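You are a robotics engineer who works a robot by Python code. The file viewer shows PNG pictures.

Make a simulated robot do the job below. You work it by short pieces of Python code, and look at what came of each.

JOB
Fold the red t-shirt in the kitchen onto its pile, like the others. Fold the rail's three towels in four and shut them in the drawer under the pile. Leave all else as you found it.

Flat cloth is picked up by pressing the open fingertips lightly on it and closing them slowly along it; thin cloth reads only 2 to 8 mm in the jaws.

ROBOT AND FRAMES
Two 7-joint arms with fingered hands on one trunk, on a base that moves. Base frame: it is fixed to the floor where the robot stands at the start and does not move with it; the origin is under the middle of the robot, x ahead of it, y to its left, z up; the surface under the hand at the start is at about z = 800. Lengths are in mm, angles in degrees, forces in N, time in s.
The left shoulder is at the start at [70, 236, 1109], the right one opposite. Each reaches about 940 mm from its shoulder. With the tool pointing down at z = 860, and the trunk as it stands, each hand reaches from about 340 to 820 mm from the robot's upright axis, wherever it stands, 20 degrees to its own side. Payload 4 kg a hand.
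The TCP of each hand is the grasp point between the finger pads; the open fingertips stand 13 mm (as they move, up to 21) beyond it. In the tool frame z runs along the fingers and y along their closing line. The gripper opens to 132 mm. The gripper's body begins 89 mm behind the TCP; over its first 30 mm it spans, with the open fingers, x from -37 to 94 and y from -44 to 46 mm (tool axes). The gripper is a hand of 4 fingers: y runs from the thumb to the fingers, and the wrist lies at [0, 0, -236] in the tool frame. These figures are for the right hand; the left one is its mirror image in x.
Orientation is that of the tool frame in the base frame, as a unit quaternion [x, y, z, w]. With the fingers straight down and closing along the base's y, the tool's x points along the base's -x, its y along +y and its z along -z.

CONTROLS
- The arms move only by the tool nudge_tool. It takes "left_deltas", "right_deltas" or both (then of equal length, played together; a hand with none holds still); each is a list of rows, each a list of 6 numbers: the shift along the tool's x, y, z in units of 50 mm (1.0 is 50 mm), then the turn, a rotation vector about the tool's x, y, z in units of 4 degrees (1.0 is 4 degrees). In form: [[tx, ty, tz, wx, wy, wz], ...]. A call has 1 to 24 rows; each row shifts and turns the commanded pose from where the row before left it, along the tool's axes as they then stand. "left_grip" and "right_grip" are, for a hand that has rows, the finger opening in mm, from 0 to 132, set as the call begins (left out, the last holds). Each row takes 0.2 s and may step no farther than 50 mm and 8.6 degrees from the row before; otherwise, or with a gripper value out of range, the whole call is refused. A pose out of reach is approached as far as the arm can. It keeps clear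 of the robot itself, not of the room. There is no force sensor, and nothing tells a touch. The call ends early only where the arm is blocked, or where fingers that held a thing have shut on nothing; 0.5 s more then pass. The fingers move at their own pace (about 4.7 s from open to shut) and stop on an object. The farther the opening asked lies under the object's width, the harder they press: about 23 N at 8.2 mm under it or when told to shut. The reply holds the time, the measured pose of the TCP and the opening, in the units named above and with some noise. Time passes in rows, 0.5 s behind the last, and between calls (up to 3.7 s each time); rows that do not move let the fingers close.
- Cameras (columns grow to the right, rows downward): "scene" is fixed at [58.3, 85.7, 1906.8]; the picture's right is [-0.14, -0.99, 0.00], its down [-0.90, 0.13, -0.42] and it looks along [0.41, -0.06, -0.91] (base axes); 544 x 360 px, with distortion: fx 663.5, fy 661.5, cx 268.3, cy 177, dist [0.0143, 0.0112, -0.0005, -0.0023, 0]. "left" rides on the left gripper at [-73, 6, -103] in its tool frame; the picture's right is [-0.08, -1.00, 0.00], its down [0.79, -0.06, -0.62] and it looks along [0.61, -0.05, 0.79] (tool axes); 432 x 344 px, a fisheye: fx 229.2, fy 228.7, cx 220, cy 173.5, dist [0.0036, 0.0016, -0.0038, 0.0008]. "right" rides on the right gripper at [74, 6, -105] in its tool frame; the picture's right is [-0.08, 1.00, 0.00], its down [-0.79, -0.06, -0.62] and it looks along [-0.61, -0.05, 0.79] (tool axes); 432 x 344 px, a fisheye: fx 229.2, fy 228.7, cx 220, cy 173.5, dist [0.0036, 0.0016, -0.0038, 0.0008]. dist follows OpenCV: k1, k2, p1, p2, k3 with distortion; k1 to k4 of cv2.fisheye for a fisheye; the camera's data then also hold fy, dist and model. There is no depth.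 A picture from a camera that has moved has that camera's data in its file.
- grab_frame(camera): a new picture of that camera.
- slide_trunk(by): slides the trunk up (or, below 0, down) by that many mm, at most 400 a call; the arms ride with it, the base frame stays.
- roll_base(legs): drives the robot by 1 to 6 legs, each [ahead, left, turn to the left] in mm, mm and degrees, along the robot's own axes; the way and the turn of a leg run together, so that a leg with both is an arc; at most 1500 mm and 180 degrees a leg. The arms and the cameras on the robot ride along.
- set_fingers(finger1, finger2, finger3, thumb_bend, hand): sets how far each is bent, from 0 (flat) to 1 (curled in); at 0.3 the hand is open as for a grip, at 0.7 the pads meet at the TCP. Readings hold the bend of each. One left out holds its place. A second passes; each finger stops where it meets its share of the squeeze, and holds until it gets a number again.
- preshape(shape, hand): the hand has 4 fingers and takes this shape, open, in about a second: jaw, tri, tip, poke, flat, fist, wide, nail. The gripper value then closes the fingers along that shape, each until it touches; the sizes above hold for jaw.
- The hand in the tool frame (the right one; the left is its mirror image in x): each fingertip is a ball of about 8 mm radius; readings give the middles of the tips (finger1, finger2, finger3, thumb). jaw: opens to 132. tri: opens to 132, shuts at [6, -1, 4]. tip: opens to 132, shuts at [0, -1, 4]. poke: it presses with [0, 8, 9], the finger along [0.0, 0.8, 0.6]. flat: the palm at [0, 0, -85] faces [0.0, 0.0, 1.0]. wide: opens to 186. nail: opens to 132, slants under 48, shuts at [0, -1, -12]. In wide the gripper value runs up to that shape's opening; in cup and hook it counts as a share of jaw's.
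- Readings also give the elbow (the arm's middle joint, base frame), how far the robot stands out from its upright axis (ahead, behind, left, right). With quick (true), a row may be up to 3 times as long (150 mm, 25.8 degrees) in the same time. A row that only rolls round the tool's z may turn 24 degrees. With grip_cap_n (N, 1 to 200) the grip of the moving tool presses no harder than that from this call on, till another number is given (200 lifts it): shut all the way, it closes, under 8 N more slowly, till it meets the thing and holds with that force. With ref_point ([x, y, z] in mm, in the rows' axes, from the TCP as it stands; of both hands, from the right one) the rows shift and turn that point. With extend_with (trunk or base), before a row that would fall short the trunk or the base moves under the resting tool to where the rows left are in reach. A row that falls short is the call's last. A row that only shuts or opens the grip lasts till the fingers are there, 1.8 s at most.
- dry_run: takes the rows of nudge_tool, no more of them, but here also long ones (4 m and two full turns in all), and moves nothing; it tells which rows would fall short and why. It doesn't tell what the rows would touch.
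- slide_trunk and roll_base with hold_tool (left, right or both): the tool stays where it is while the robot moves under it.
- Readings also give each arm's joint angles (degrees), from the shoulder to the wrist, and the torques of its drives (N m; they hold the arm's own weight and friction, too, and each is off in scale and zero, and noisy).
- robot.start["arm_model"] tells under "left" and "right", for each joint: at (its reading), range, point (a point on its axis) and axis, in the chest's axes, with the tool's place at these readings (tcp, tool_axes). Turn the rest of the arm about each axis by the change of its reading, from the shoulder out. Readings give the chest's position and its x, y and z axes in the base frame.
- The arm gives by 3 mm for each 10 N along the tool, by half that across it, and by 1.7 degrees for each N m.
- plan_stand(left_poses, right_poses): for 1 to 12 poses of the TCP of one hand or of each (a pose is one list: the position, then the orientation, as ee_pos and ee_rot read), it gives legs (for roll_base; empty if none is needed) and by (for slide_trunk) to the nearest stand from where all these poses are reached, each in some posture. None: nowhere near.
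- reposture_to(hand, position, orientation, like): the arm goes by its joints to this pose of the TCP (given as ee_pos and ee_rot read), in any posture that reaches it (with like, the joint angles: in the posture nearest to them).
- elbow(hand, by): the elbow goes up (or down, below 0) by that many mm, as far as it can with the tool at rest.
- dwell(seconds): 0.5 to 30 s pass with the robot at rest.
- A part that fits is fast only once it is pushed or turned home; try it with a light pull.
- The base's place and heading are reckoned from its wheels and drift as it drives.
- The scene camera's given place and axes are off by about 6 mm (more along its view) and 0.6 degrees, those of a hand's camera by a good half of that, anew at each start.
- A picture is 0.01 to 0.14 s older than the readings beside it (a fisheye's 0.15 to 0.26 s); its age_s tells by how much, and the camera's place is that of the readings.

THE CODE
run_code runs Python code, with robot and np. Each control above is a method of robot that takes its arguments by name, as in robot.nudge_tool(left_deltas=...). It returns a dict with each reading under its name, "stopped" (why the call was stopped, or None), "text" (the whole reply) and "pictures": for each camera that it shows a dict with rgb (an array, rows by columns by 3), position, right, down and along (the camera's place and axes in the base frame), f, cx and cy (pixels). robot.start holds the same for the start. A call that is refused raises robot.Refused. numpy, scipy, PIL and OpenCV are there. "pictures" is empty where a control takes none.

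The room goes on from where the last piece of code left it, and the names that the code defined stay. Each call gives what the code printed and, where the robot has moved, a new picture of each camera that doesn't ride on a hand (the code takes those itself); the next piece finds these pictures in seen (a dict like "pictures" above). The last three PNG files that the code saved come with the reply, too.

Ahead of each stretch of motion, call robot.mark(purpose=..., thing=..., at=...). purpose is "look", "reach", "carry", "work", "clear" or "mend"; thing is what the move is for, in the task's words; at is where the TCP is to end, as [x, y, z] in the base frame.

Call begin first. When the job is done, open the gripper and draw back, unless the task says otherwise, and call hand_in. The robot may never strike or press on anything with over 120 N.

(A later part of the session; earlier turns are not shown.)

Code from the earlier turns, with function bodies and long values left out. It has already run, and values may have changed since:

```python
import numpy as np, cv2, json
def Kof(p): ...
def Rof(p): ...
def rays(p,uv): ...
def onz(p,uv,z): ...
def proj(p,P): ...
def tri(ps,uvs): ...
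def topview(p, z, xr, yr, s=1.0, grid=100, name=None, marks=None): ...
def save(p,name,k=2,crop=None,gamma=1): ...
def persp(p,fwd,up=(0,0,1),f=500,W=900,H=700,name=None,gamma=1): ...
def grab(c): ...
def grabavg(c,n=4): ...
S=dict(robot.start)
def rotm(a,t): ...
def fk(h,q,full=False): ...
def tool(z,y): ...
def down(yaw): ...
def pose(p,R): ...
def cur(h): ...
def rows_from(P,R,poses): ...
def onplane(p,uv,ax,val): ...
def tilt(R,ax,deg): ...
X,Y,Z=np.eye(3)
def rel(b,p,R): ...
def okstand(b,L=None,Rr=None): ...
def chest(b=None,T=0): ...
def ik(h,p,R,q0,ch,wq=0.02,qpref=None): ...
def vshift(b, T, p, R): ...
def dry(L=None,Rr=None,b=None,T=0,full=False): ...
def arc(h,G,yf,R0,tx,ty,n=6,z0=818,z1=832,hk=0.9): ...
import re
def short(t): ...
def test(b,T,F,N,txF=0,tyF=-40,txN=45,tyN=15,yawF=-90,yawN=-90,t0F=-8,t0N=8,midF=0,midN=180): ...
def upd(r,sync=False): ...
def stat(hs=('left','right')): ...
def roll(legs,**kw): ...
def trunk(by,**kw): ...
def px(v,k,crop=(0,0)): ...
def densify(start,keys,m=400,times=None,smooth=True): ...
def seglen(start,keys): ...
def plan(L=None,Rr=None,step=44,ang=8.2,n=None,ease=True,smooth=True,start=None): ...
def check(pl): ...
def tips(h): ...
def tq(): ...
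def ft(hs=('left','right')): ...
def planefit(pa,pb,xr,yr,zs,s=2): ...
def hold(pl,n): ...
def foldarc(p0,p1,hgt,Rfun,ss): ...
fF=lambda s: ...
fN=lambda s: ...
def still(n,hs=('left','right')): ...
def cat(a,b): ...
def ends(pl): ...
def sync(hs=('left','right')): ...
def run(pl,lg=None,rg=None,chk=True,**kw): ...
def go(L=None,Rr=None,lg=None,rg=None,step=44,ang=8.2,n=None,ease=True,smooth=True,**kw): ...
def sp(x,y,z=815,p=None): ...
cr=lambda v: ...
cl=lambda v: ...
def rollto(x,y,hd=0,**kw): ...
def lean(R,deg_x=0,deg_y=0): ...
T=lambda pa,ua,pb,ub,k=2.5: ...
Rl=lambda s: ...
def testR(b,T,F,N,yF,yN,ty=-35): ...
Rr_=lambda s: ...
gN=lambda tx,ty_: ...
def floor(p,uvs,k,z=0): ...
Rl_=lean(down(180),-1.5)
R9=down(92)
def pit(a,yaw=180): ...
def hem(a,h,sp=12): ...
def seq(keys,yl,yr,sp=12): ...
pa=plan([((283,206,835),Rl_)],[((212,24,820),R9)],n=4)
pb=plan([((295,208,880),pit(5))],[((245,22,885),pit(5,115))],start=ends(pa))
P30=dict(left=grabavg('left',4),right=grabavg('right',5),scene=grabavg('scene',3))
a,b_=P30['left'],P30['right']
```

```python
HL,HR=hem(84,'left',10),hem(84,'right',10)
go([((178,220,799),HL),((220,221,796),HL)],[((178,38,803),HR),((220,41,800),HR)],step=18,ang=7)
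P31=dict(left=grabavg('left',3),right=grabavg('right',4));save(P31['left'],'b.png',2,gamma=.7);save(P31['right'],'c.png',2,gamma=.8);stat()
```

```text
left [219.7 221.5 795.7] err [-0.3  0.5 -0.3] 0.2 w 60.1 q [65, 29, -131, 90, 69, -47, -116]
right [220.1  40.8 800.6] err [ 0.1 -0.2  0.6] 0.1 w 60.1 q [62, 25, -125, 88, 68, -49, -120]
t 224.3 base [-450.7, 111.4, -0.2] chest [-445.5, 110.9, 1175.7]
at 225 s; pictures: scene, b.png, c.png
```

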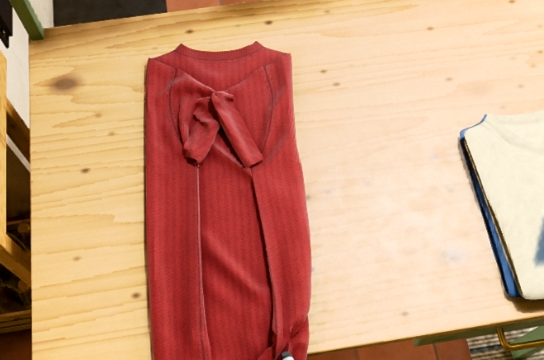

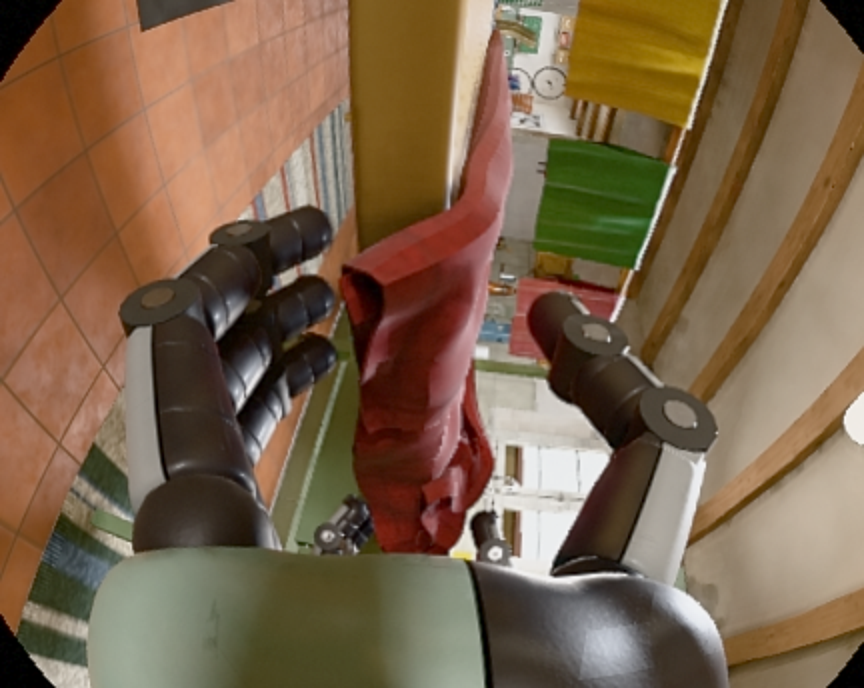

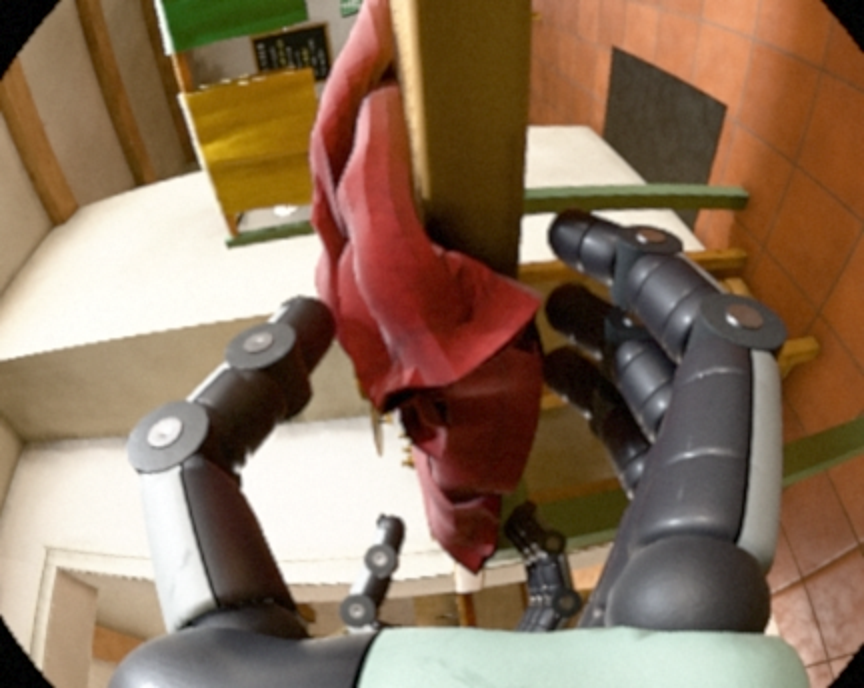

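```python
run(plan([((218,221,798),HL)],[((218,41,802),HR)],n=11),lg=0,rg=0);stat()
robot.mark(purpose='work',thing='red t-shirt, fold in half, hem to collar',at=[570,190,850])
def seq2(keys,sp=10):
    return [((x,yl,z),hem(a,'left',sp*np.sin(np.radians(a)))) for x,z,a,yl,yr in keys],[((x,yr,z+3),hem(a,'right',sp*np.sin(np.radians(a)))) for x,z,a,yl,yr in keys]
go(*seq2([(205,835,78,221,36),(150,925,62,210,20),(95,985,52,198,6)]),step=22);stat()
P32=dict(left=grabavg('left',3),right=grabavg('right',4),scene=grabavg('scene',3));save(P32['left'],'b.png',2,gamma=.7);save(P32['right'],'c.png',2,gamma=.8)
topview(P32['scene'],805,(150,800),(-450,400),1.3,name='a.png',grid=50)
```

```text
left [217.  220.9 796.1] err [-1.  -0.1 -1.9] 0.3 w 5.5 q [60, 32, -123, 91, 66, -43, -120]
right [218.6  41.  802.2] err [0.6 0.  0.2] 0.2 w 5.7 q [60, 26, -122, 89, 68, -47, -122]
t 230.2 base [-450.6, 111.4, -0.2] chest [-444.6, 110.9, 1176.8]
left [ 94.5 197.  984.4] err [-0.5 -1.  -0.6] 0.3 w 2.6 q [14, 1, -18, 137, -26, -100, -145]
right [ 94.4   6.4 988.1] err [-0.6  0.4  0.1] 0.2 w 3.1 q [12, -1, -14, 138, -24, -100, -151]
t 234.8 base [-450.7, 111.4, -0.2] chest [-446.9, 110.5, 1175.8]
at 235 s; pictures: scene, b.png, c.png, a.png
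```

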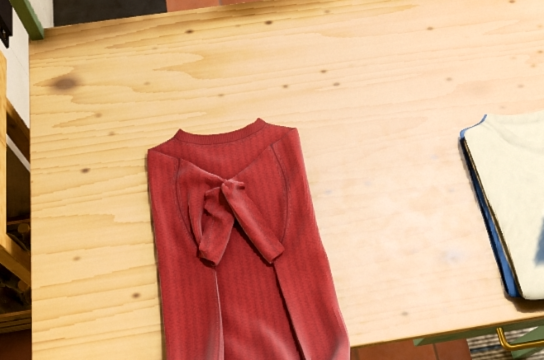

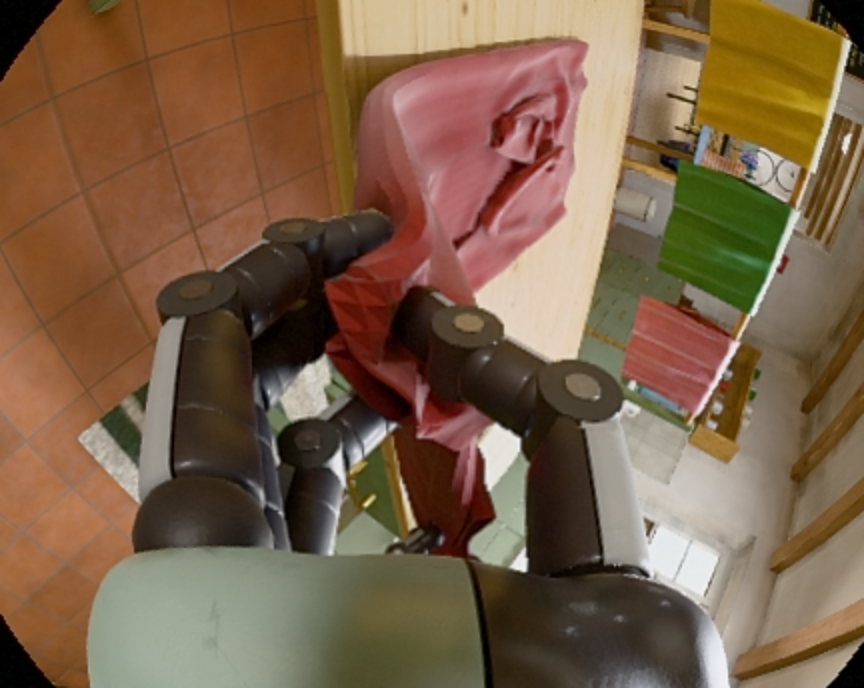

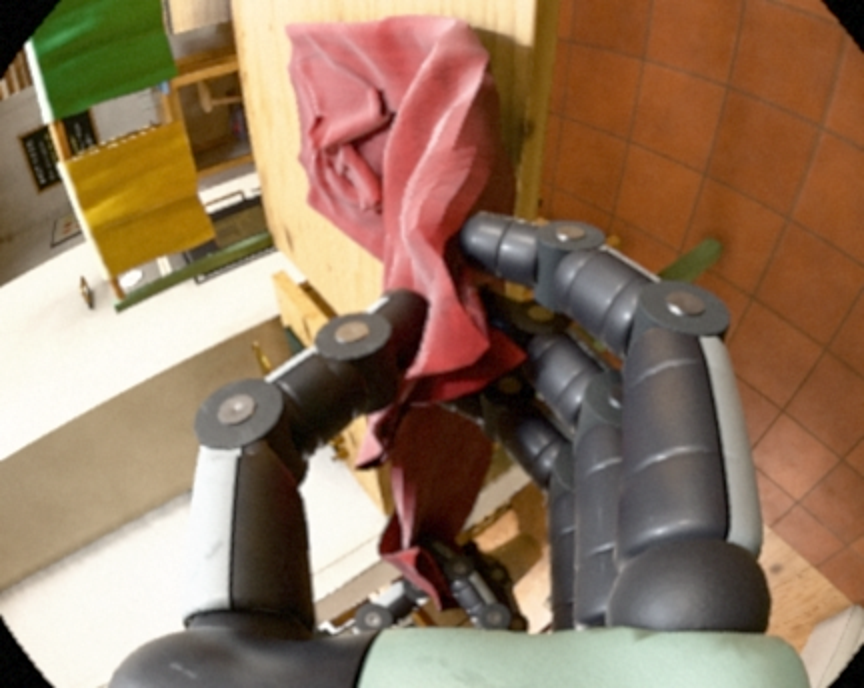

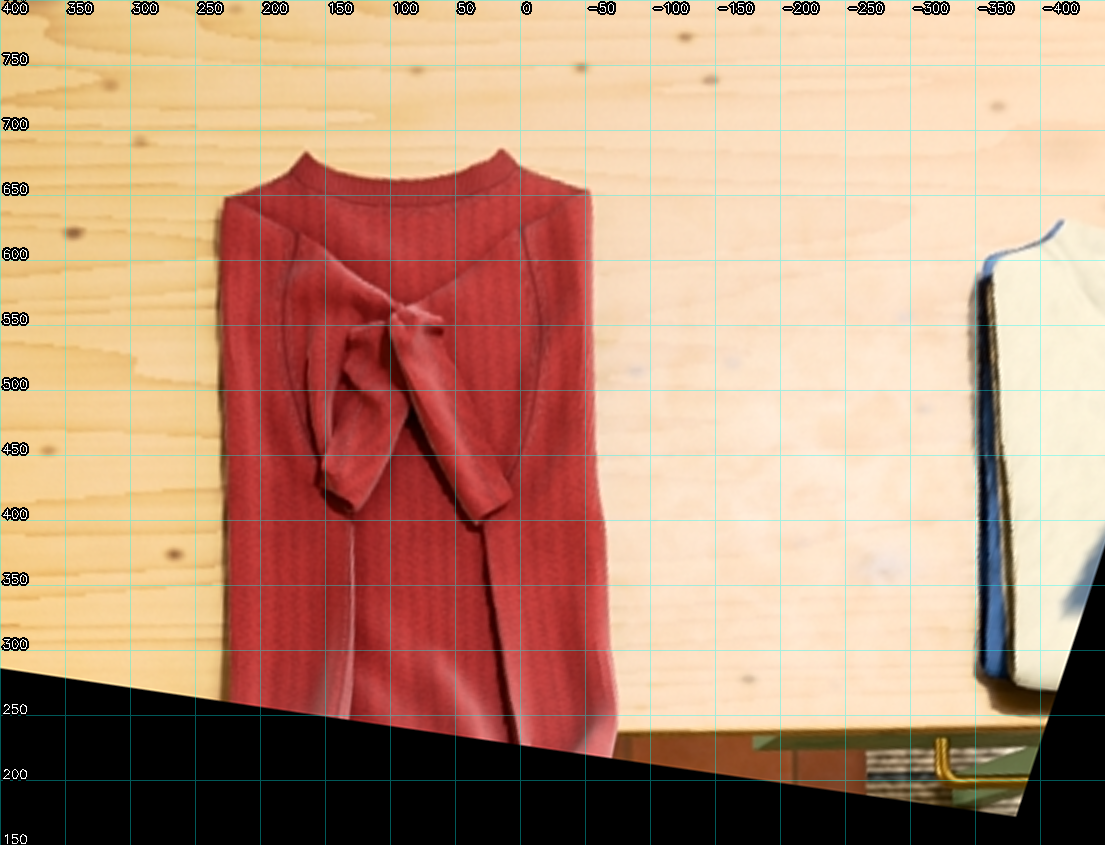

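```python
print(S['left_elbow'],S['right_elbow'])
def two(keys,yl=198,yr=4): return seq2([(x,z,a,yl,yr) for x,z,a in keys])
for keys in ([(45,990,52)],[(45,990,35)],[(45,990,20)],[(70,1025,60)],[(45,990,35),(140,920,20),(245,850,0)],[(45,990,52),(140,920,25),(245,850,0)],[(45,990,65),(140,920,40),(245,850,0)]):
    pl=plan(*two(keys));print(keys,check(pl))
```

```text
[-266.0, 339.9, 846.1] [-275.1, -109.1, 843.8]
[(45, 990, 52)] (2, ['left hand would fall short: row 2 (row 2: joint 4 at its end (1 is at the shoulder); short by 8.0 mm and 0.0 degrees; the last pose is in reach with the trunk moved by 50.0 mm; with extend_with the robot looks for a place from which the rows are in reach)', 'right hand would fall short: row 2 (row 2: joint 4 at its end (1 is at the shoulder); short by 17.0 mm and 0.0 degrees; the last pose is in reach with the trunk moved by 50.0 mm; with extend_with the robot looks for a place from which the rows are in reach)'])
[(45, 990, 35)] (4, ['left hand would fall short: row 3, 4 (row 3: joint 6 at its end (1 is at the shoulder); short by 12.0 mm and 4.0 degrees; another posture of the arm reaches the last pose; with extend_with the robot looks for a place from which the rows are in reach)', 'right hand would fall short: row 3, 4 (row 3: joint 6 at its end (1 is at the shoulder); short by 14.0 mm and 5.0 degrees; another posture of the arm reaches the last pose; with extend_with the robot looks for a place from which the rows are in reach)'])
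[(45, 990, 20)] (5, ['left hand would fall short: row 3, 4, 5 (row 3: joint 6 at its end (1 is at the shoulder); short by 13.0 mm and 8.0 degrees; another posture of the arm reaches the last pose; with extend_with the robot looks for a place from which the rows are in reach)', 'right hand would fall short: row 3, 4, 5 (row 3: joint 6 at its end (1 is at the shoulder); short by 12.0 mm and 8.0 degrees; another posture of the arm reaches the last pose; with extend_with the robot looks for a place from which the rows are in reach)'])
[(70, 1025, 60)] (2, ["right hand would fall short: row 2 (row 2: the arm would meet the robot's body; short by 13.0 mm and 2.0 degrees; the last pose is in reach with the trunk moved by 50.0 mm; with extend_with the robot looks for a place from which the rows are in reach)"])
[(45, 990, 35), (140, 920, 20), (245, 850, 0)] (9, ['left hand would fall short: row 2, 3 (row 2: joint 6 at its end (1 is at the shoulder); short by 8.0 mm and 3.0 degrees; another posture of the arm reaches the last pose; with extend_with the robot looks for a place from which the rows are in reach)', 'right hand would fall short: row 2, 3 (row 2: joint 6 at its end (1 is at the shoulder); short by 8.0 mm and 3.0 degrees; another posture of the arm reaches the last pose; with extend_with the robot looks for a place from which the rows are in reach)'])
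[(45, 990, 52), (140, 920, 25), (245, 850, 0)] (9, ['left hand would fall short: row 6, 7, 8, 9 (row 6: joint 6 at its end (1 is at the shoulder); short by 32.0 mm and 7.0 degrees; another posture of the arm reaches the last pose; with extend_with the robot looks for a place from which the rows are in reach)', "right hand would fall short: row 2 (row 2: the arm would meet the robot's body; short by 12.0 mm and 1.0 degrees; another posture of the arm reaches the last pose; with extend_with the robot looks for a place from which the rows are in reach)"])
[(45, 990, 65), (140, 920, 40), (245, 850, 0)] (11, ['left hand would fall short: row 2 (row 2: joint 4 at its end (1 is at the shoulder); short by 18.0 mm and 5.0 degrees; another posture of the arm reaches the last pose; with extend_with the robot looks for a place from which the rows are in reach)', 'right hand would fall short: row 2 (row 2: joint 4 at its end (1 is at the shoulder); short by 25.0 mm and 7.0 degrees; another posture of the arm reaches the last pose; with extend_with the robot looks for a place from which the rows are in reach)'])
at 235 s; pictures: scene
```

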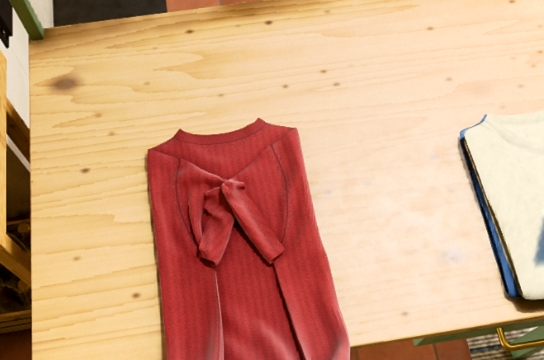

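```python
for h in('left','right'):
    r=upd(robot.elbow(hand=h,by=380));print(h,S[h+'_elbow'],[l for l in r['text'].split('\n') if 'elbow' in l and not l.startswith(('left_','right_'))])
stat()
for keys in ([(45,990,35)],[(45,990,25)],[(45,990,25),(140,920,12),(245,850,0)]):
    pl=plan(*two(keys));print(keys,check(pl))
```

```text
left [-97.1, 521.0, 1070.9] []
right [-132.0, -311.0, 1016.0] []
left [ 95.  196.7 985.3] err [ 0.  -1.3  0.3] 0.3 w 2.6 q [70, 35, -95, 135, 81, -105, -170]
right [ 94.3   7.9 988.7] err [-0.7  1.9  0.7] 0.5 w 3.1 q [56, 37, -78, 137, 70, -103, -173]
t 240.7 base [-450.7, 111.4, -0.2] chest [-445.8, 110.5, 1176.3]
[(45, 990, 35)] (4, ['left hand would fall short: row 3, 4 (row 3: joint 6 at its end (1 is at the shoulder); short by 15.0 mm and 5.0 degrees; another posture of the arm reaches the last pose; with extend_with the robot looks for a place from which the rows are in reach)', 'right hand would fall short: row 3, 4 (row 3: joint 6 at its end (1 is at the shoulder); short by 15.0 mm and 5.0 degrees; another posture of the arm reaches the last pose; with extend_with the robot looks for a place from which the rows are in reach)'])
[(45, 990, 25)] (5, ['left hand would fall short: row 2, 3, 4, 5 (row 2: joint 6 at its end (1 is at the shoulder); short by 4.0 mm and 2.0 degrees; another posture of the arm reaches the last pose; with extend_with the robot looks for a place from which the rows are in reach)', 'right hand would fall short: row 3, 4, 5 (row 3: joint 6 at its end (1 is at the shoulder); short by 11.0 mm and 6.0 degrees; another posture of the arm reaches the last pose; with extend_with the robot looks for a place from which the rows are in reach)'])
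[(45, 990, 25), (140, 920, 12), (245, 850, 0)] (11, ['left hand would fall short: row 2, 3, 4, 5 (row 2: joint 6 at its end (1 is at the shoulder); short by 8.0 mm and 3.0 degrees; another posture of the arm reaches the last pose; with extend_with the robot looks for a place from which the rows are in reach)', 'right hand would fall short: row 2, 3, 4, 5 (row 2: joint 6 at its end (1 is at the shoulder); short by 8.0 mm and 3.0 degrees; another posture of the arm reaches the last pose; with extend_with the robot looks for a place from which the rows are in reach)'])
at 241 s; pictures: scene
```

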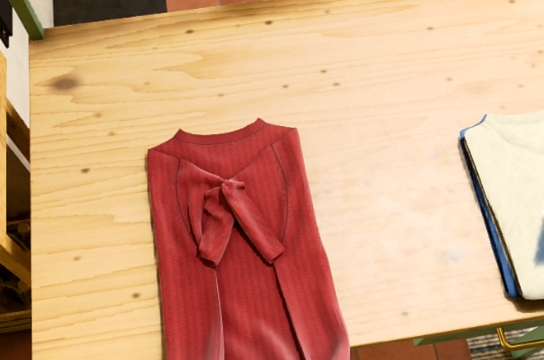

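```python
for keys in ([(330,920,52)],[(330,920,52),(300,920,25),(260,850,10),(250,780,0)],[(330,920,65),(330,900,40),(260,850,10),(250,780,0)],[(200,950,40),(280,900,20),(250,780,0)]):
    pl=plan(*two(keys));print(keys,check(pl))
q=np.array(S['left_joint angles'])
for x,z,a in [(95,985,52),(170,960,52),(250,940,52),(330,920,52),(300,920,25)]:
    q,e=ik('left',(x,198,z),hem(a,'left',8),q,chest(),qpref=np.array([110,20,-120,90,-60,0,-20]),wq=.03);print(q.round(),round(e,1),(chest()[0]+fk('left',q,True)[2][3]).round())
```

```text
[(330, 920, 52)] (7, ['every row is in reach'])
[(330, 920, 52), (300, 920, 25), (260, 850, 10), (250, 780, 0)] (14, ['every row is in reach'])
[(330, 920, 65), (330, 900, 40), (260, 850, 10), (250, 780, 0)] (16, ['every row is in reach'])
[(200, 950, 40), (280, 900, 20), (250, 780, 0)] (10, ['every row is in reach'])
[  18.   10.  -27.  137.   -8.  -99. -149.] 0.2 [-248.  395.  858.]
[  22.   -7.   -4.  120.  -66.  -92. -118.] 0.3 [-219.  301.  871.]
[  95.   33. -101.  104.  -51.  -43.  -39.] 0.6 [ -73.  510. 1198.]
[ 107.   20. -128.   86.  -32.  -26.  -34.] 0.0 [ -54.  439. 1260.]
[ 109.   11. -123.   68.  -53.    8.  -36.] 0.0 [ -48.  389. 1275.]
at 241 s; pictures: scene
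```

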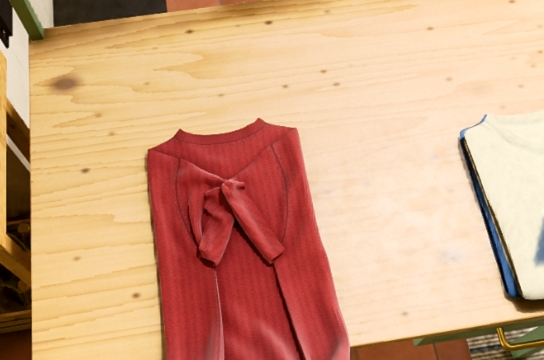

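```python
trunk(70)
p=grabavg('scene',2);topview(p,805,(150,800),(-450,400),1.3,name='a.png',grid=50)
go(*two([(200,1030,42),(300,985,18)],195,0),step=26,ang=6);stat();print(S['left_elbow'],S['right_elbow'])
P33=dict(left=grabavg('left',3),right=grabavg('right',4),scene=grabavg('scene',3));save(P33['left'],'b.png',2,gamma=.7);save(P33['right'],'c.png',2,gamma=.8)
```

```text
left [299.7 195.3 986.4] err [-0.3  0.3  1.4] 0.4 w 2.1 q [53, -10, -3, 66, -28, -103, -148]
right [2.983e+02 7.000e-01 9.870e+02] err [-1.7  0.7 -1. ] 0.3 w 3.1 q [51, -8, -6, 70, -10, -104, -163]
t 247.7 base [-450.7, 111.4, -0.2] chest [-444.1, 110.5, 1246.4]
[-88.1, 281.0, 1066.1] [-92.9, -72.5, 1055.2]
at 248 s; pictures: scene, a.png, b.png, c.png
```

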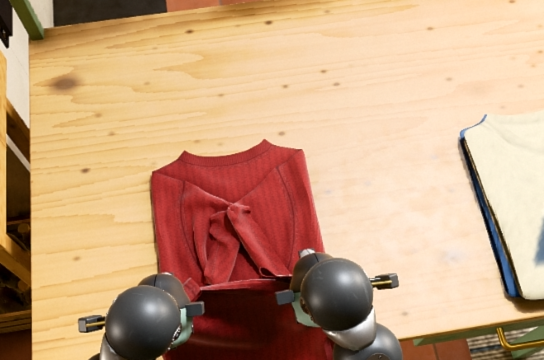

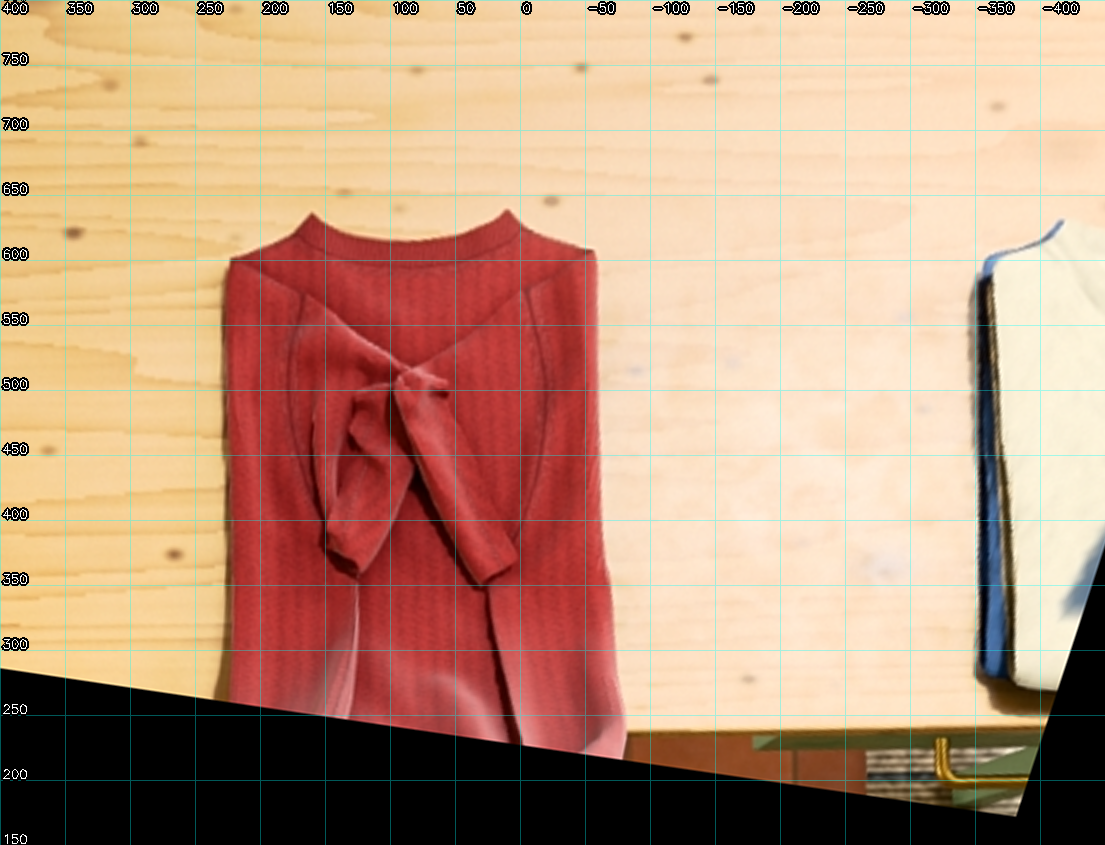

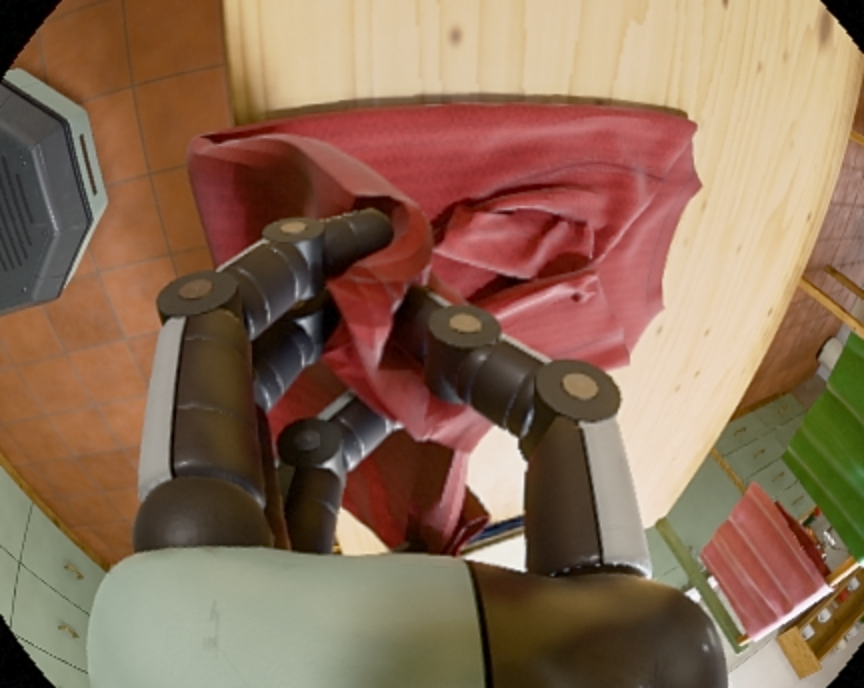

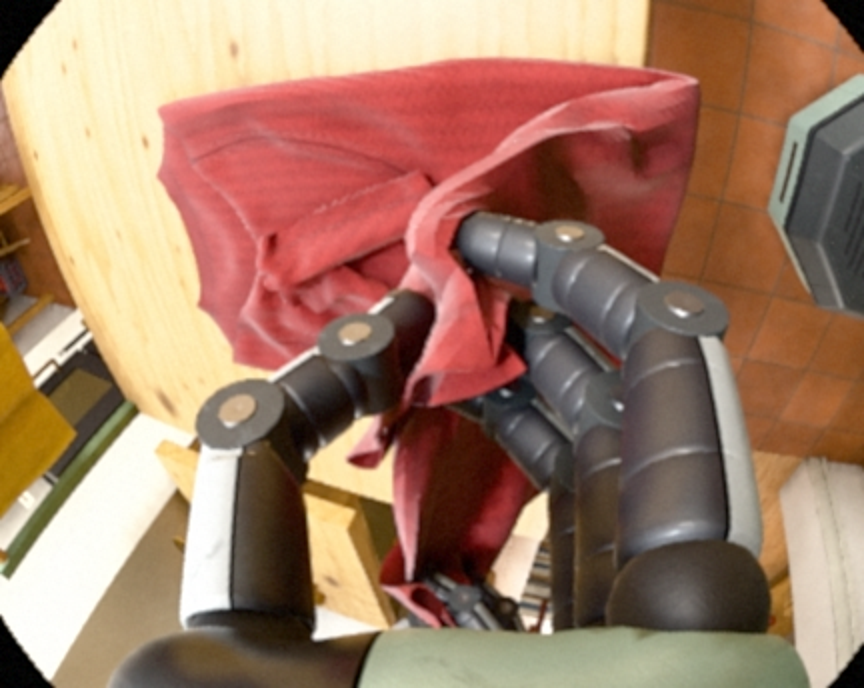

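```python
pl=plan(*two([(430,925,8),(520,868,0)],188,-8),step=22,ang=5,smooth=False)
try:
    run(pl,chk=False,extend_with='base')
except Exception as e: print(e)
print(S['text'][:600]);stat();print(S['left_elbow'],S['right_elbow'])
P34=dict(left=grabavg('left',3),right=grabavg('right',4),scene=grabavg('scene',3));save(P34['left'],'b.png',2,gamma=.7);save(P34['right'],'c.png',2,gamma=.8)
topview(P34['scene'],808,(150,800),(-450,400),1.3,name='a.png',grid=50)
```

```text
['left hand out of reach, approached as far as the arm can: row 5 (row 5: the arm is stretched; short by 22.0 mm and 2.0 degrees)', 'right hand out of reach, approached as far as the arm can: row 5 (row 5: joint 7 at its end (1 is at the shoulder); short by 16.0 mm and 1.0 degrees)'] None
stopped
t: 250.5
left_ee_pos: [368.5, 192.7, 955.6]
left_ee_rot: [-0.69, 0.715, -0.084, 0.075]
left_width: 2.1
left_shape: jaw
left_bend: [0.64, 0.61, 0.76, 0.72]
left_fingertips: [[-23.3, 19.6, 4.0], [-0.5, 23.3, 5.6], [22.8, -6.7, 1.9], [0.7, 4.8, -0.7]]
left_joint angles: [85.3, -12.1, -3.3, 1.1, -1.2, -73.3, -168.3]
left_joint torques: [24.49, 1.23, -1.24, 9.03, 0.48, -0.19, 0.49]
left_elbow: [-39.0, 272.0, 1243.1]
left hand out of reach, approached as far as the arm can: row 5 (row 5: the arm is stretched; short by 22.0 mm and 2.0 degrees)
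right_ee_pos: [372.7, -1.2, 953.6]
right_ee_rot: [0.718, 
left [368.5 192.7 955.6] err [0. 0. 0.] 0.0 w 2.1 q [85, -12, -3, 1, -1, -73, -168]
right [372.7  -1.2 953.6] err [0. 0. 0.] 0.0 w 3.1 q [82, -10, -3, 6, 0, -77, -172]
t 250.5 base [-450.7, 111.4, -0.2] chest [-443.2, 110.8, 1239.6]
[-39.0, 272.0, 1243.1] [-35.9, -66.2, 1227.0]
at 251 s; pictures: scene, b.png, c.png, a.png
```

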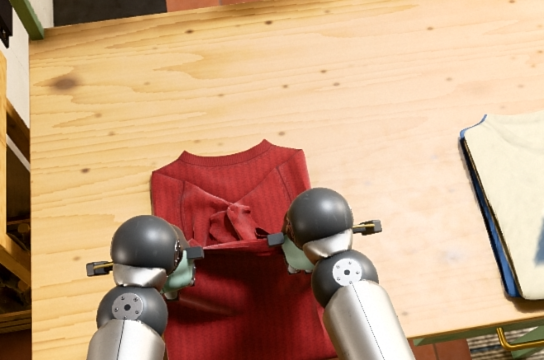

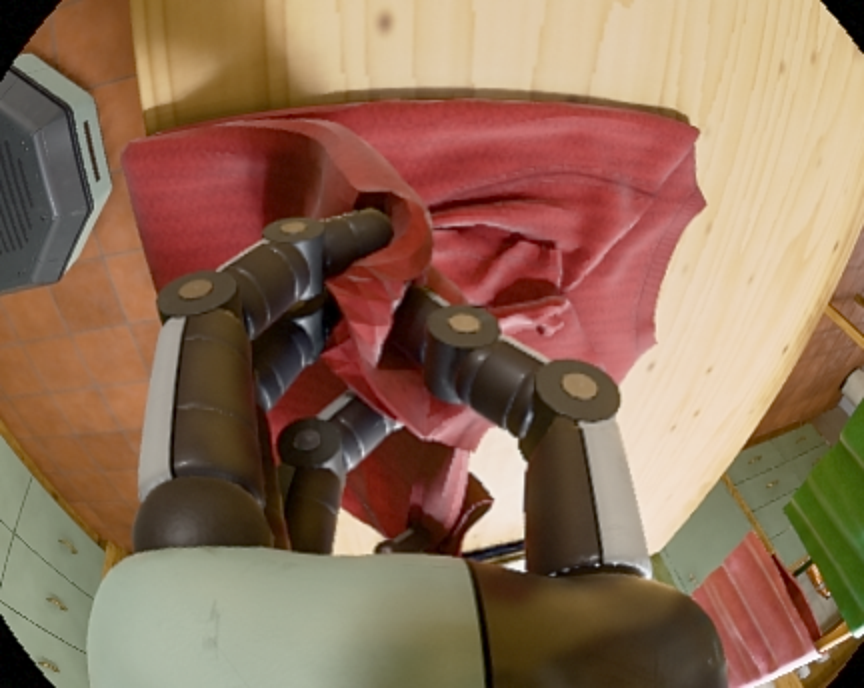

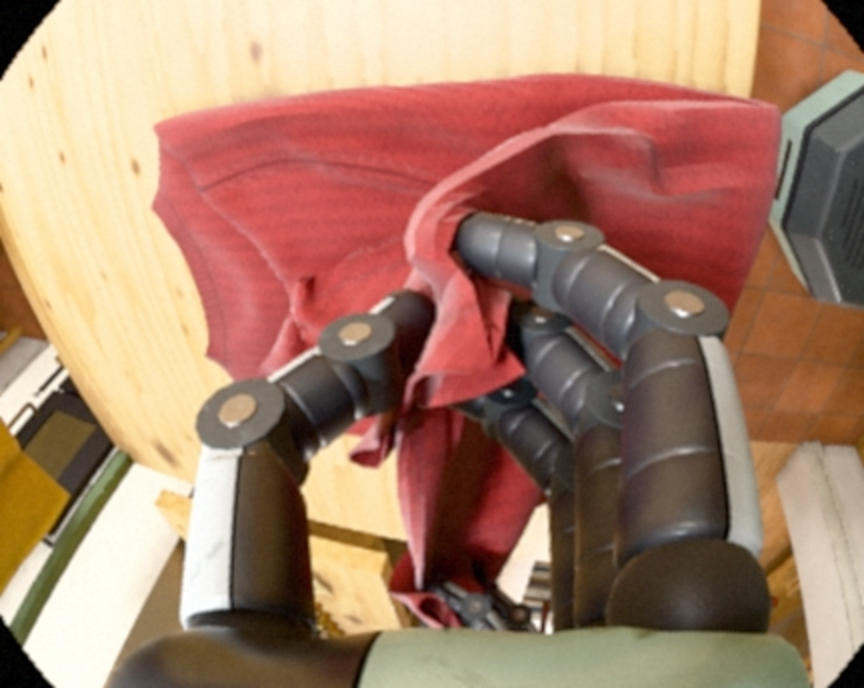

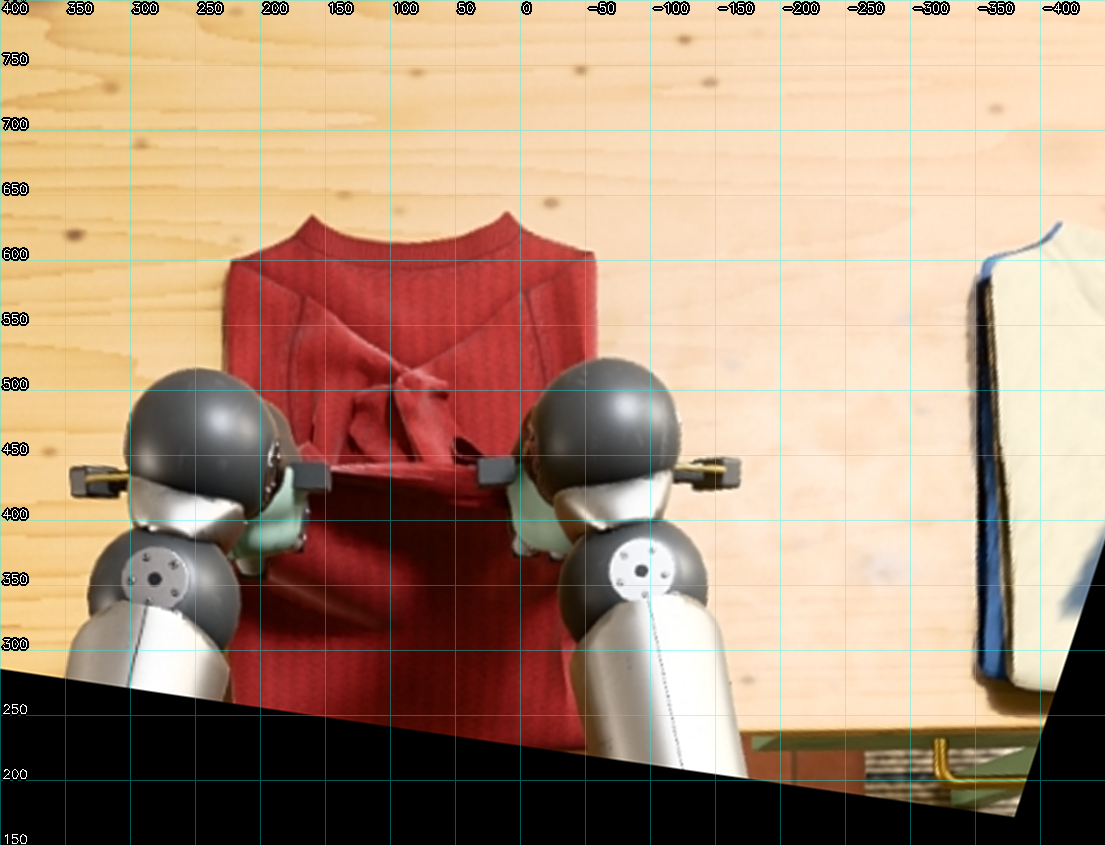

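```python
roll([[85,0,0]]);roll([[135,0,0]],hold_tool='both');stat()
L_,R_=two([(500,895,6),(528,866,4)],188,-8)
print(check(plan(L_,R_,step=18)))
go(L_,R_,step=18,ang=4);stat()
P34=dict(left=grabavg('left',3),right=grabavg('right',4),scene=grabavg('scene',3));save(P34['left'],'b.png',2,gamma=.7);save(P34['right'],'c.png',2,gamma=.8)
topview(P34['scene'],808,(150,800),(-450,400),1.3,name='a.png',grid=50)
```

```text
left [451.  192.  955.4] err [0. 0. 0.] 0.0 w 1.8 q [86, -11, -6, 0, -11, -73, -160]
right [453.3   2.9 951.6] err [0. 0. 0.] 0.0 w 2.9 q [85, -10, -2, 2, -1, -74, -172]
t 254.0 base [-363.2, 110.0, 0.0] chest [-358.4, 111.0, 1240.3]
(8, ['left hand would fall short: row 1, 2, 3, 4, 5, 6, 7, 8 (row 1: the arm is stretched; short by 6.0 mm and 1.0 degrees; no clear posture reaches the last pose from here; it does with the base 200.0 mm ahead and 0.0 to the left; with extend_with the robot looks for a place from which the rows are in reach)', 'right hand would fall short: row 1, 2, 3, 4, 5, 6, 7, 8 (row 1: joint 7 at its end (1 is at the shoulder); short by 6.0 mm and 1.0 degrees; no clear posture reaches the last pose from here; it does with the base 200.0 mm ahead and 0.0 to the left; with extend_with the robot looks for a place from which the rows are in reach)'])
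NOT RUN 8 ['left hand would fall short: row 1, 2, 3, 4, 5, 6, 7, 8 (row 1: the arm is stretched; short by 6.0 mm and 1.0 degrees; no clear posture reaches the last pose from here; it does with the base 200.0 mm ahead and 0.0 to the left; with extend_with the robot looks for a place from which the rows are in reach)', 'right hand would fall short: row 1, 2, 3, 4, 5, 6, 7, 8 (row 1: joint 7 at its end (1 is at the shoulder); short by 6.0 mm and 1.0 degrees; no clear posture reaches the last pose from here; it does with the base 200.0 mm ahead and 0.0 to the left; with extend_with the robot looks for a place from which the rows are in reach)']
Traceback (most recent call last):
  File "code85", line 5, in <module>
    go(L_,R_,step=18,ang=4);stat()
    ~~^^^^^^^^^^^^^^^^^^^^^
  File "code33", line 22, in go
    return run(plan(L,Rr,step,ang,n,ease,smooth),lg,rg,**kw)
  File "code33", line 7, in run
    if t!=['every row is in reach']: print('NOT RUN',N,t); raise RuntimeError('dry run fails')
                                                           ^^^^^^^^^^^^^^^^^^^^^^^^^^^^^^^^^^^
RuntimeError: dry run fails
at 255 s; pictures: scene
```

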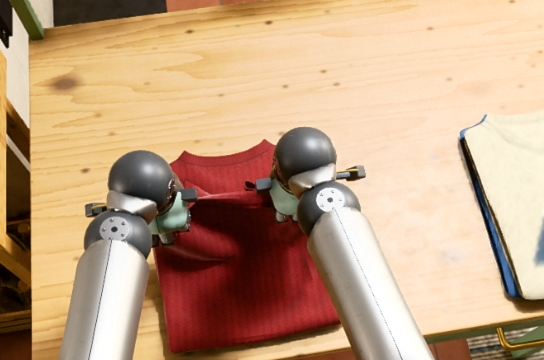

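```python
print([l for l in S['text'].split('\n') if not re.match(r'(left|right)_',l)])
go(*two([(452,945,22)],190,0),ang=4);stat()
for h in('left','right'):
    r=upd(robot.elbow(hand=h,by=300));print(h,S[h+'_elbow'])
stat()
```

```text
['t: 254.0', 'trunk travel left (down, up): [-720.0, 220.0]', 'robot x, y, heading: [-363.2, 110.0, 0.0]', 'stands out: [870.0, 290.0, 300.0, 300.0]', 'chest position: [-358.4, 111.0, 1240.3]', 'chest axes: [[1.0, -0.0003, -0.0051], [0.0003, 1.0, -0.0001], [0.0051, 0.0001, 1.0]]', 'cut short: leg 1']
left [450.3 189.6 945. ] err [-1.7 -0.4  0. ] 0.4 w 1.6 q [75, -2, -27, 26, -56, -65, -111]
right [ 4.500e+02 -6.000e-01  9.477e+02] err [-2.  -0.6 -0.3] 0.3 w 2.9 q [74, 1, -26, 29, -60, -65, -110]
t 256.0 base [-363.3, 110.0, 0.0] chest [-358.3, 110.6, 1240.1]
left [49.2, 291.1, 1230.2]
right [48.9, -66.1, 1245.9]
left [451.8 190.  945.2] err [-0.2  0.   0.2] 0.3 w 1.6 q [84, -6, -46, 10, -60, -45, -103]
right [4.517e+02 5.000e-01 9.479e+02] err [-0.3  0.5 -0.1] 0.3 w 2.9 q [88, -5, -57, 4, -64, -33, -100]
t 258.7 base [-363.3, 110.0, 0.0] chest [-358.6, 111.6, 1240.9]
at 259 s; pictures: scene
```

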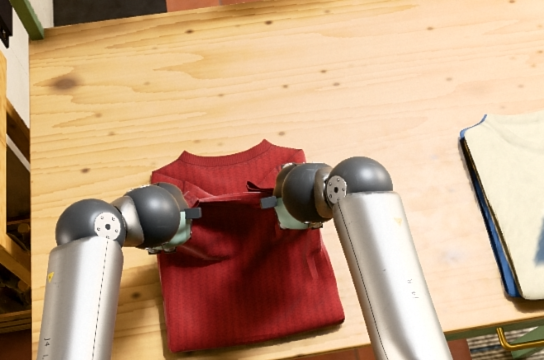

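```python
go(*two([(452,925,34)],190,-2),ang=5);stat()
roll([[215,0,0]],hold_tool='both');stat();print([l for l in S['text'].split('\n') if not re.match(r'(left|right)_',l)],S['left_elbow'],S['right_elbow'])
for a in (5,0,-5): print(check(plan(*two([(500,890,15),(535,860,a)],188,-8),step=18)))
p=grabavg('scene',3);topview(p,808,(150,800),(-450,400),1.3,name='a.png',grid=50)
```

```text
left [449.6 189.8 925. ] err [-2.4 -0.2  0. ] 0.1 w 1.3 q [73, 11, -60, 50, -60, -42, -83]
right [448.8  -1.6 927.9] err [-3.2  0.4 -0.1] 0.1 w 2.9 q [81, 17, -80, 54, -59, -27, -70]
t 260.2 base [-363.3, 110.0, 0.0] chest [-358.3, 110.9, 1239.7]
left [446.  191.3 925.4] err [0. 0. 0.] 0.0 w 1.3 q [76, 29, -79, 108, -84, -42, -24]
right [ 4.466e+02 -6.000e-01  9.280e+02] err [0. 0. 0.] 0.0 w 2.9 q [75, 35, -77, 111, -83, -42, -27]
t 265.2 base [-155.7, 110.6, 0.0] chest [-147.3, 110.9, 1240.2]
['t: 265.2', 'trunk travel left (down, up): [-720.0, 220.0]', 'robot x, y, heading: [-155.7, 110.6, 0.0]', 'stands out: [630.0, 290.0, 450.0, 480.0]', 'chest position: [-147.3, 110.9, 1240.2]', 'chest axes: [[1.0, 0.0017, -0.004], [-0.0017, 1.0, 0.0002], [0.004, -0.0002, 1.0]]'] [227.0, 489.9, 1169.0] [212.2, -297.1, 1166.9]
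(8, ['every row is in reach'])
(8, ['every row is in reach'])
(8, ["left hand would fall short: row 8 (row 8: the arm can't take that pose from this posture; short by 5.0 mm and 3.0 degrees; another posture of the arm reaches the last pose; with extend_with the robot looks for a place from which the rows are in reach)"])
at 265 s; pictures: scene, a.png
```

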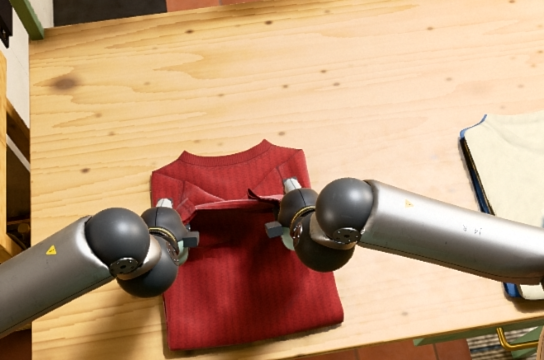

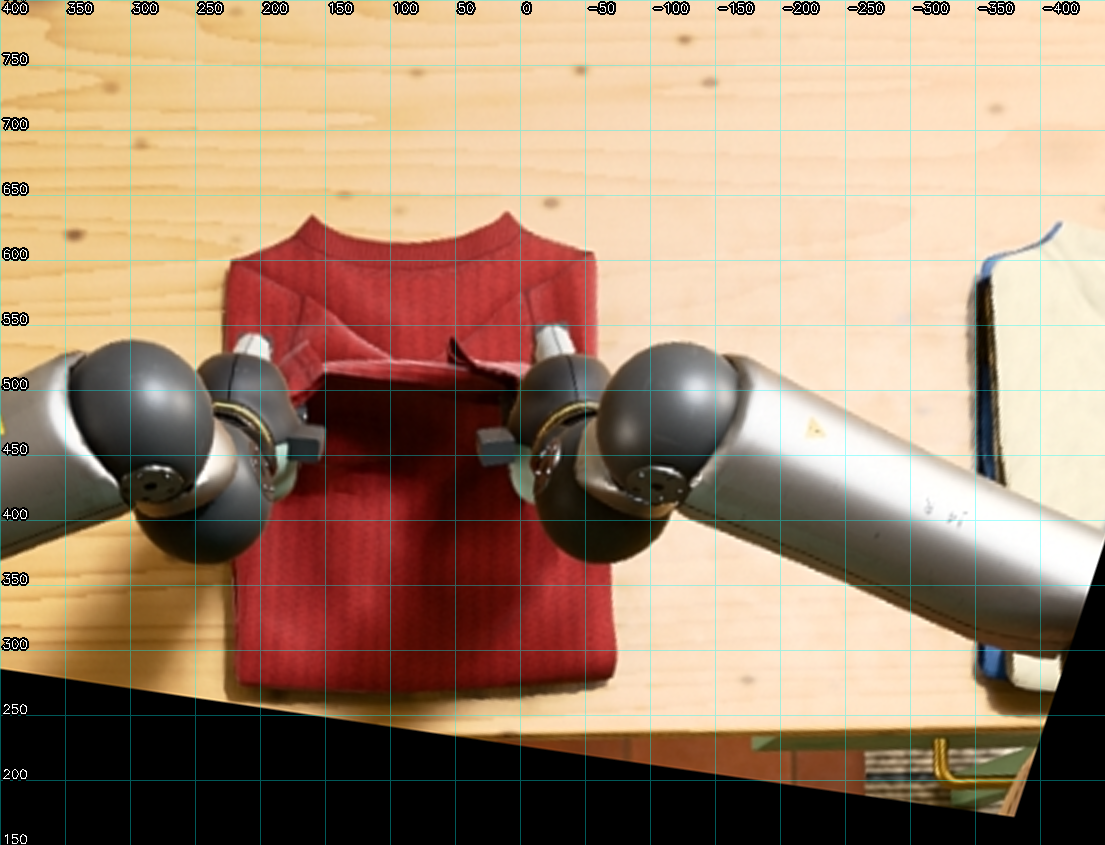

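```python
go(*two([(495,890,14),(545,845,0)],190,-12),step=16,ang=5);stat()
P35=dict(left=grabavg('left',3),right=grabavg('right',4),scene=grabavg('scene',3));save(P35['left'],'b.png',2,gamma=.7);save(P35['right'],'c.png',2,gamma=.8)
topview(P35['scene'],808,(150,800),(-450,400),1.3,name='a.png',grid=50)
```

```text
left [547.  186.7 845.1] err [ 2.  -3.3  0.1] 0.3 w 1.0 q [90, -10, -140, 29, -60, 42, -39]
right [548.3  -9.1 848.5] err [3.3 2.9 0.5] 0.4 w 2.9 q [87, -5, -124, 22, -73, 30, -57]
t 268.3 base [-155.9, 110.7, 0.0] chest [-145.9, 110.4, 1245.8]
at 268 s; pictures: scene, b.png, c.png, a.png
```

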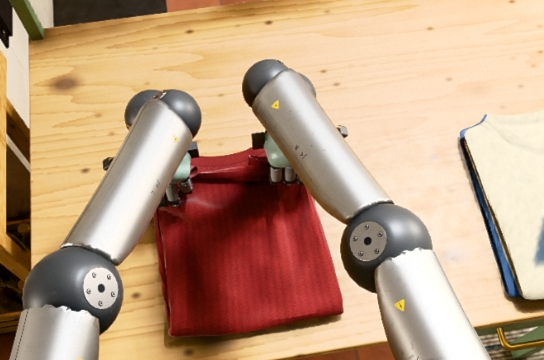

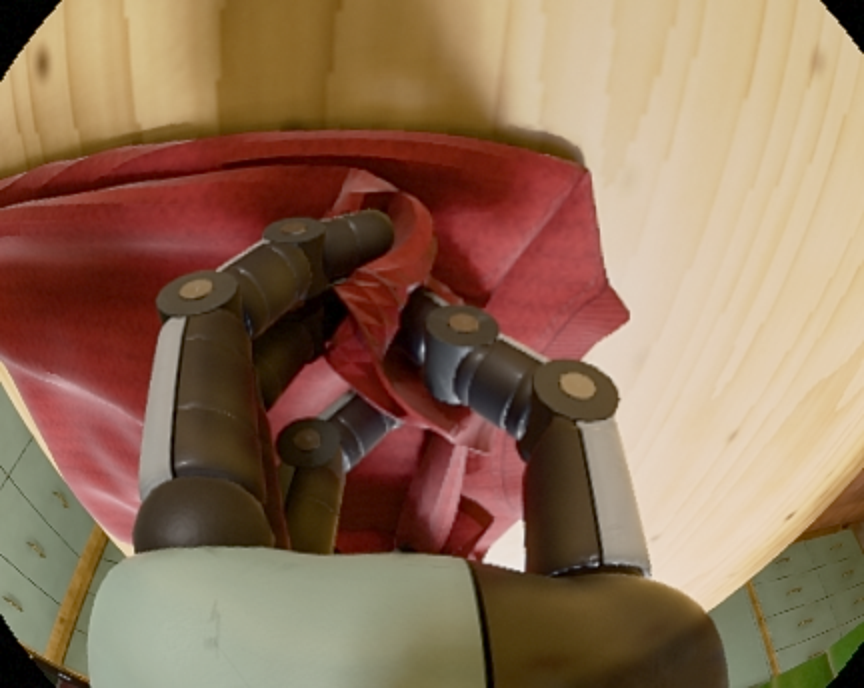

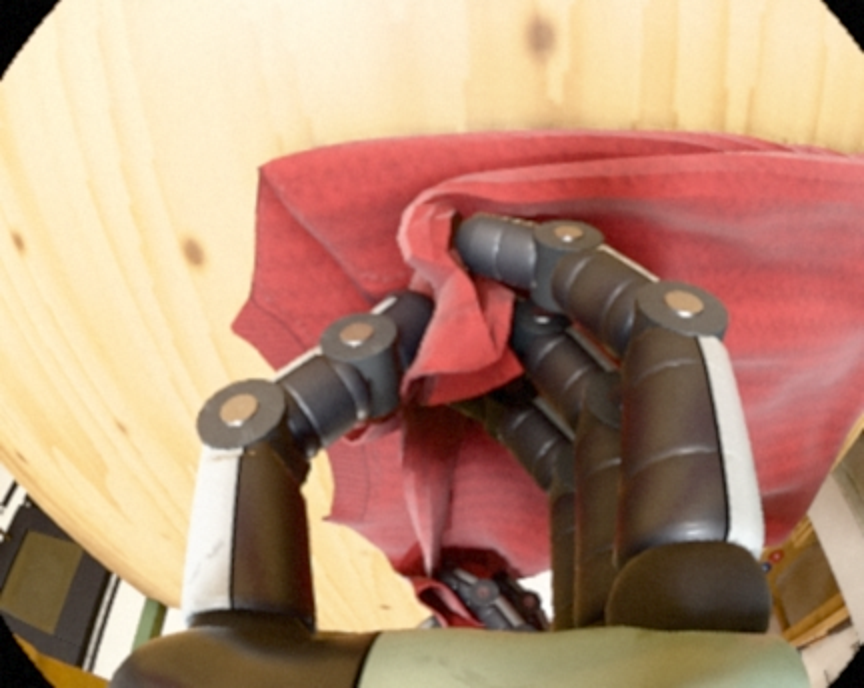

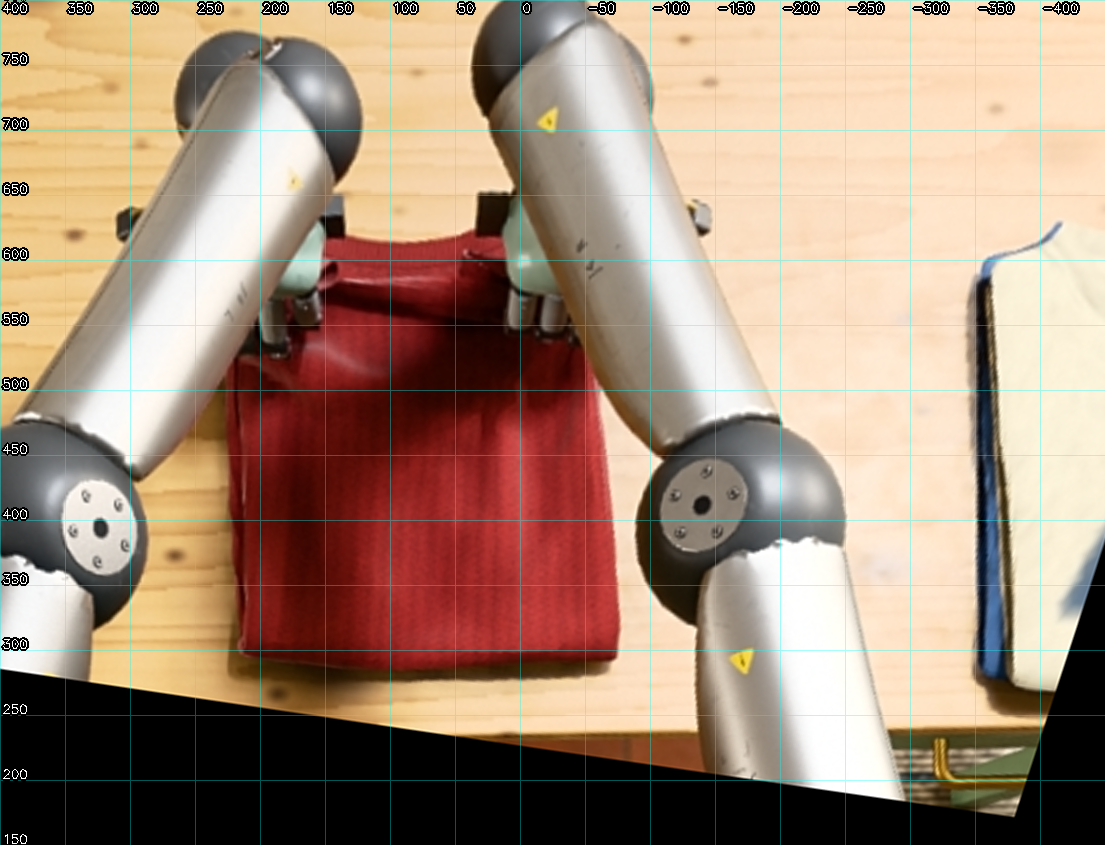

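```python
go(*two([(549,838,0)],183,-5),step=10)
robot.mark(purpose='clear',thing='red t-shirt, hem',at=[570,183,900])
run(still(1),lg=50,rg=50)
P36=dict(left=grabavg('left',3),right=grabavg('right',4));save(P36['left'],'b.png',2,gamma=.7);save(P36['right'],'c.png',2,gamma=.8)
```

```text
at 271 s; pictures: scene, b.png, c.png
```

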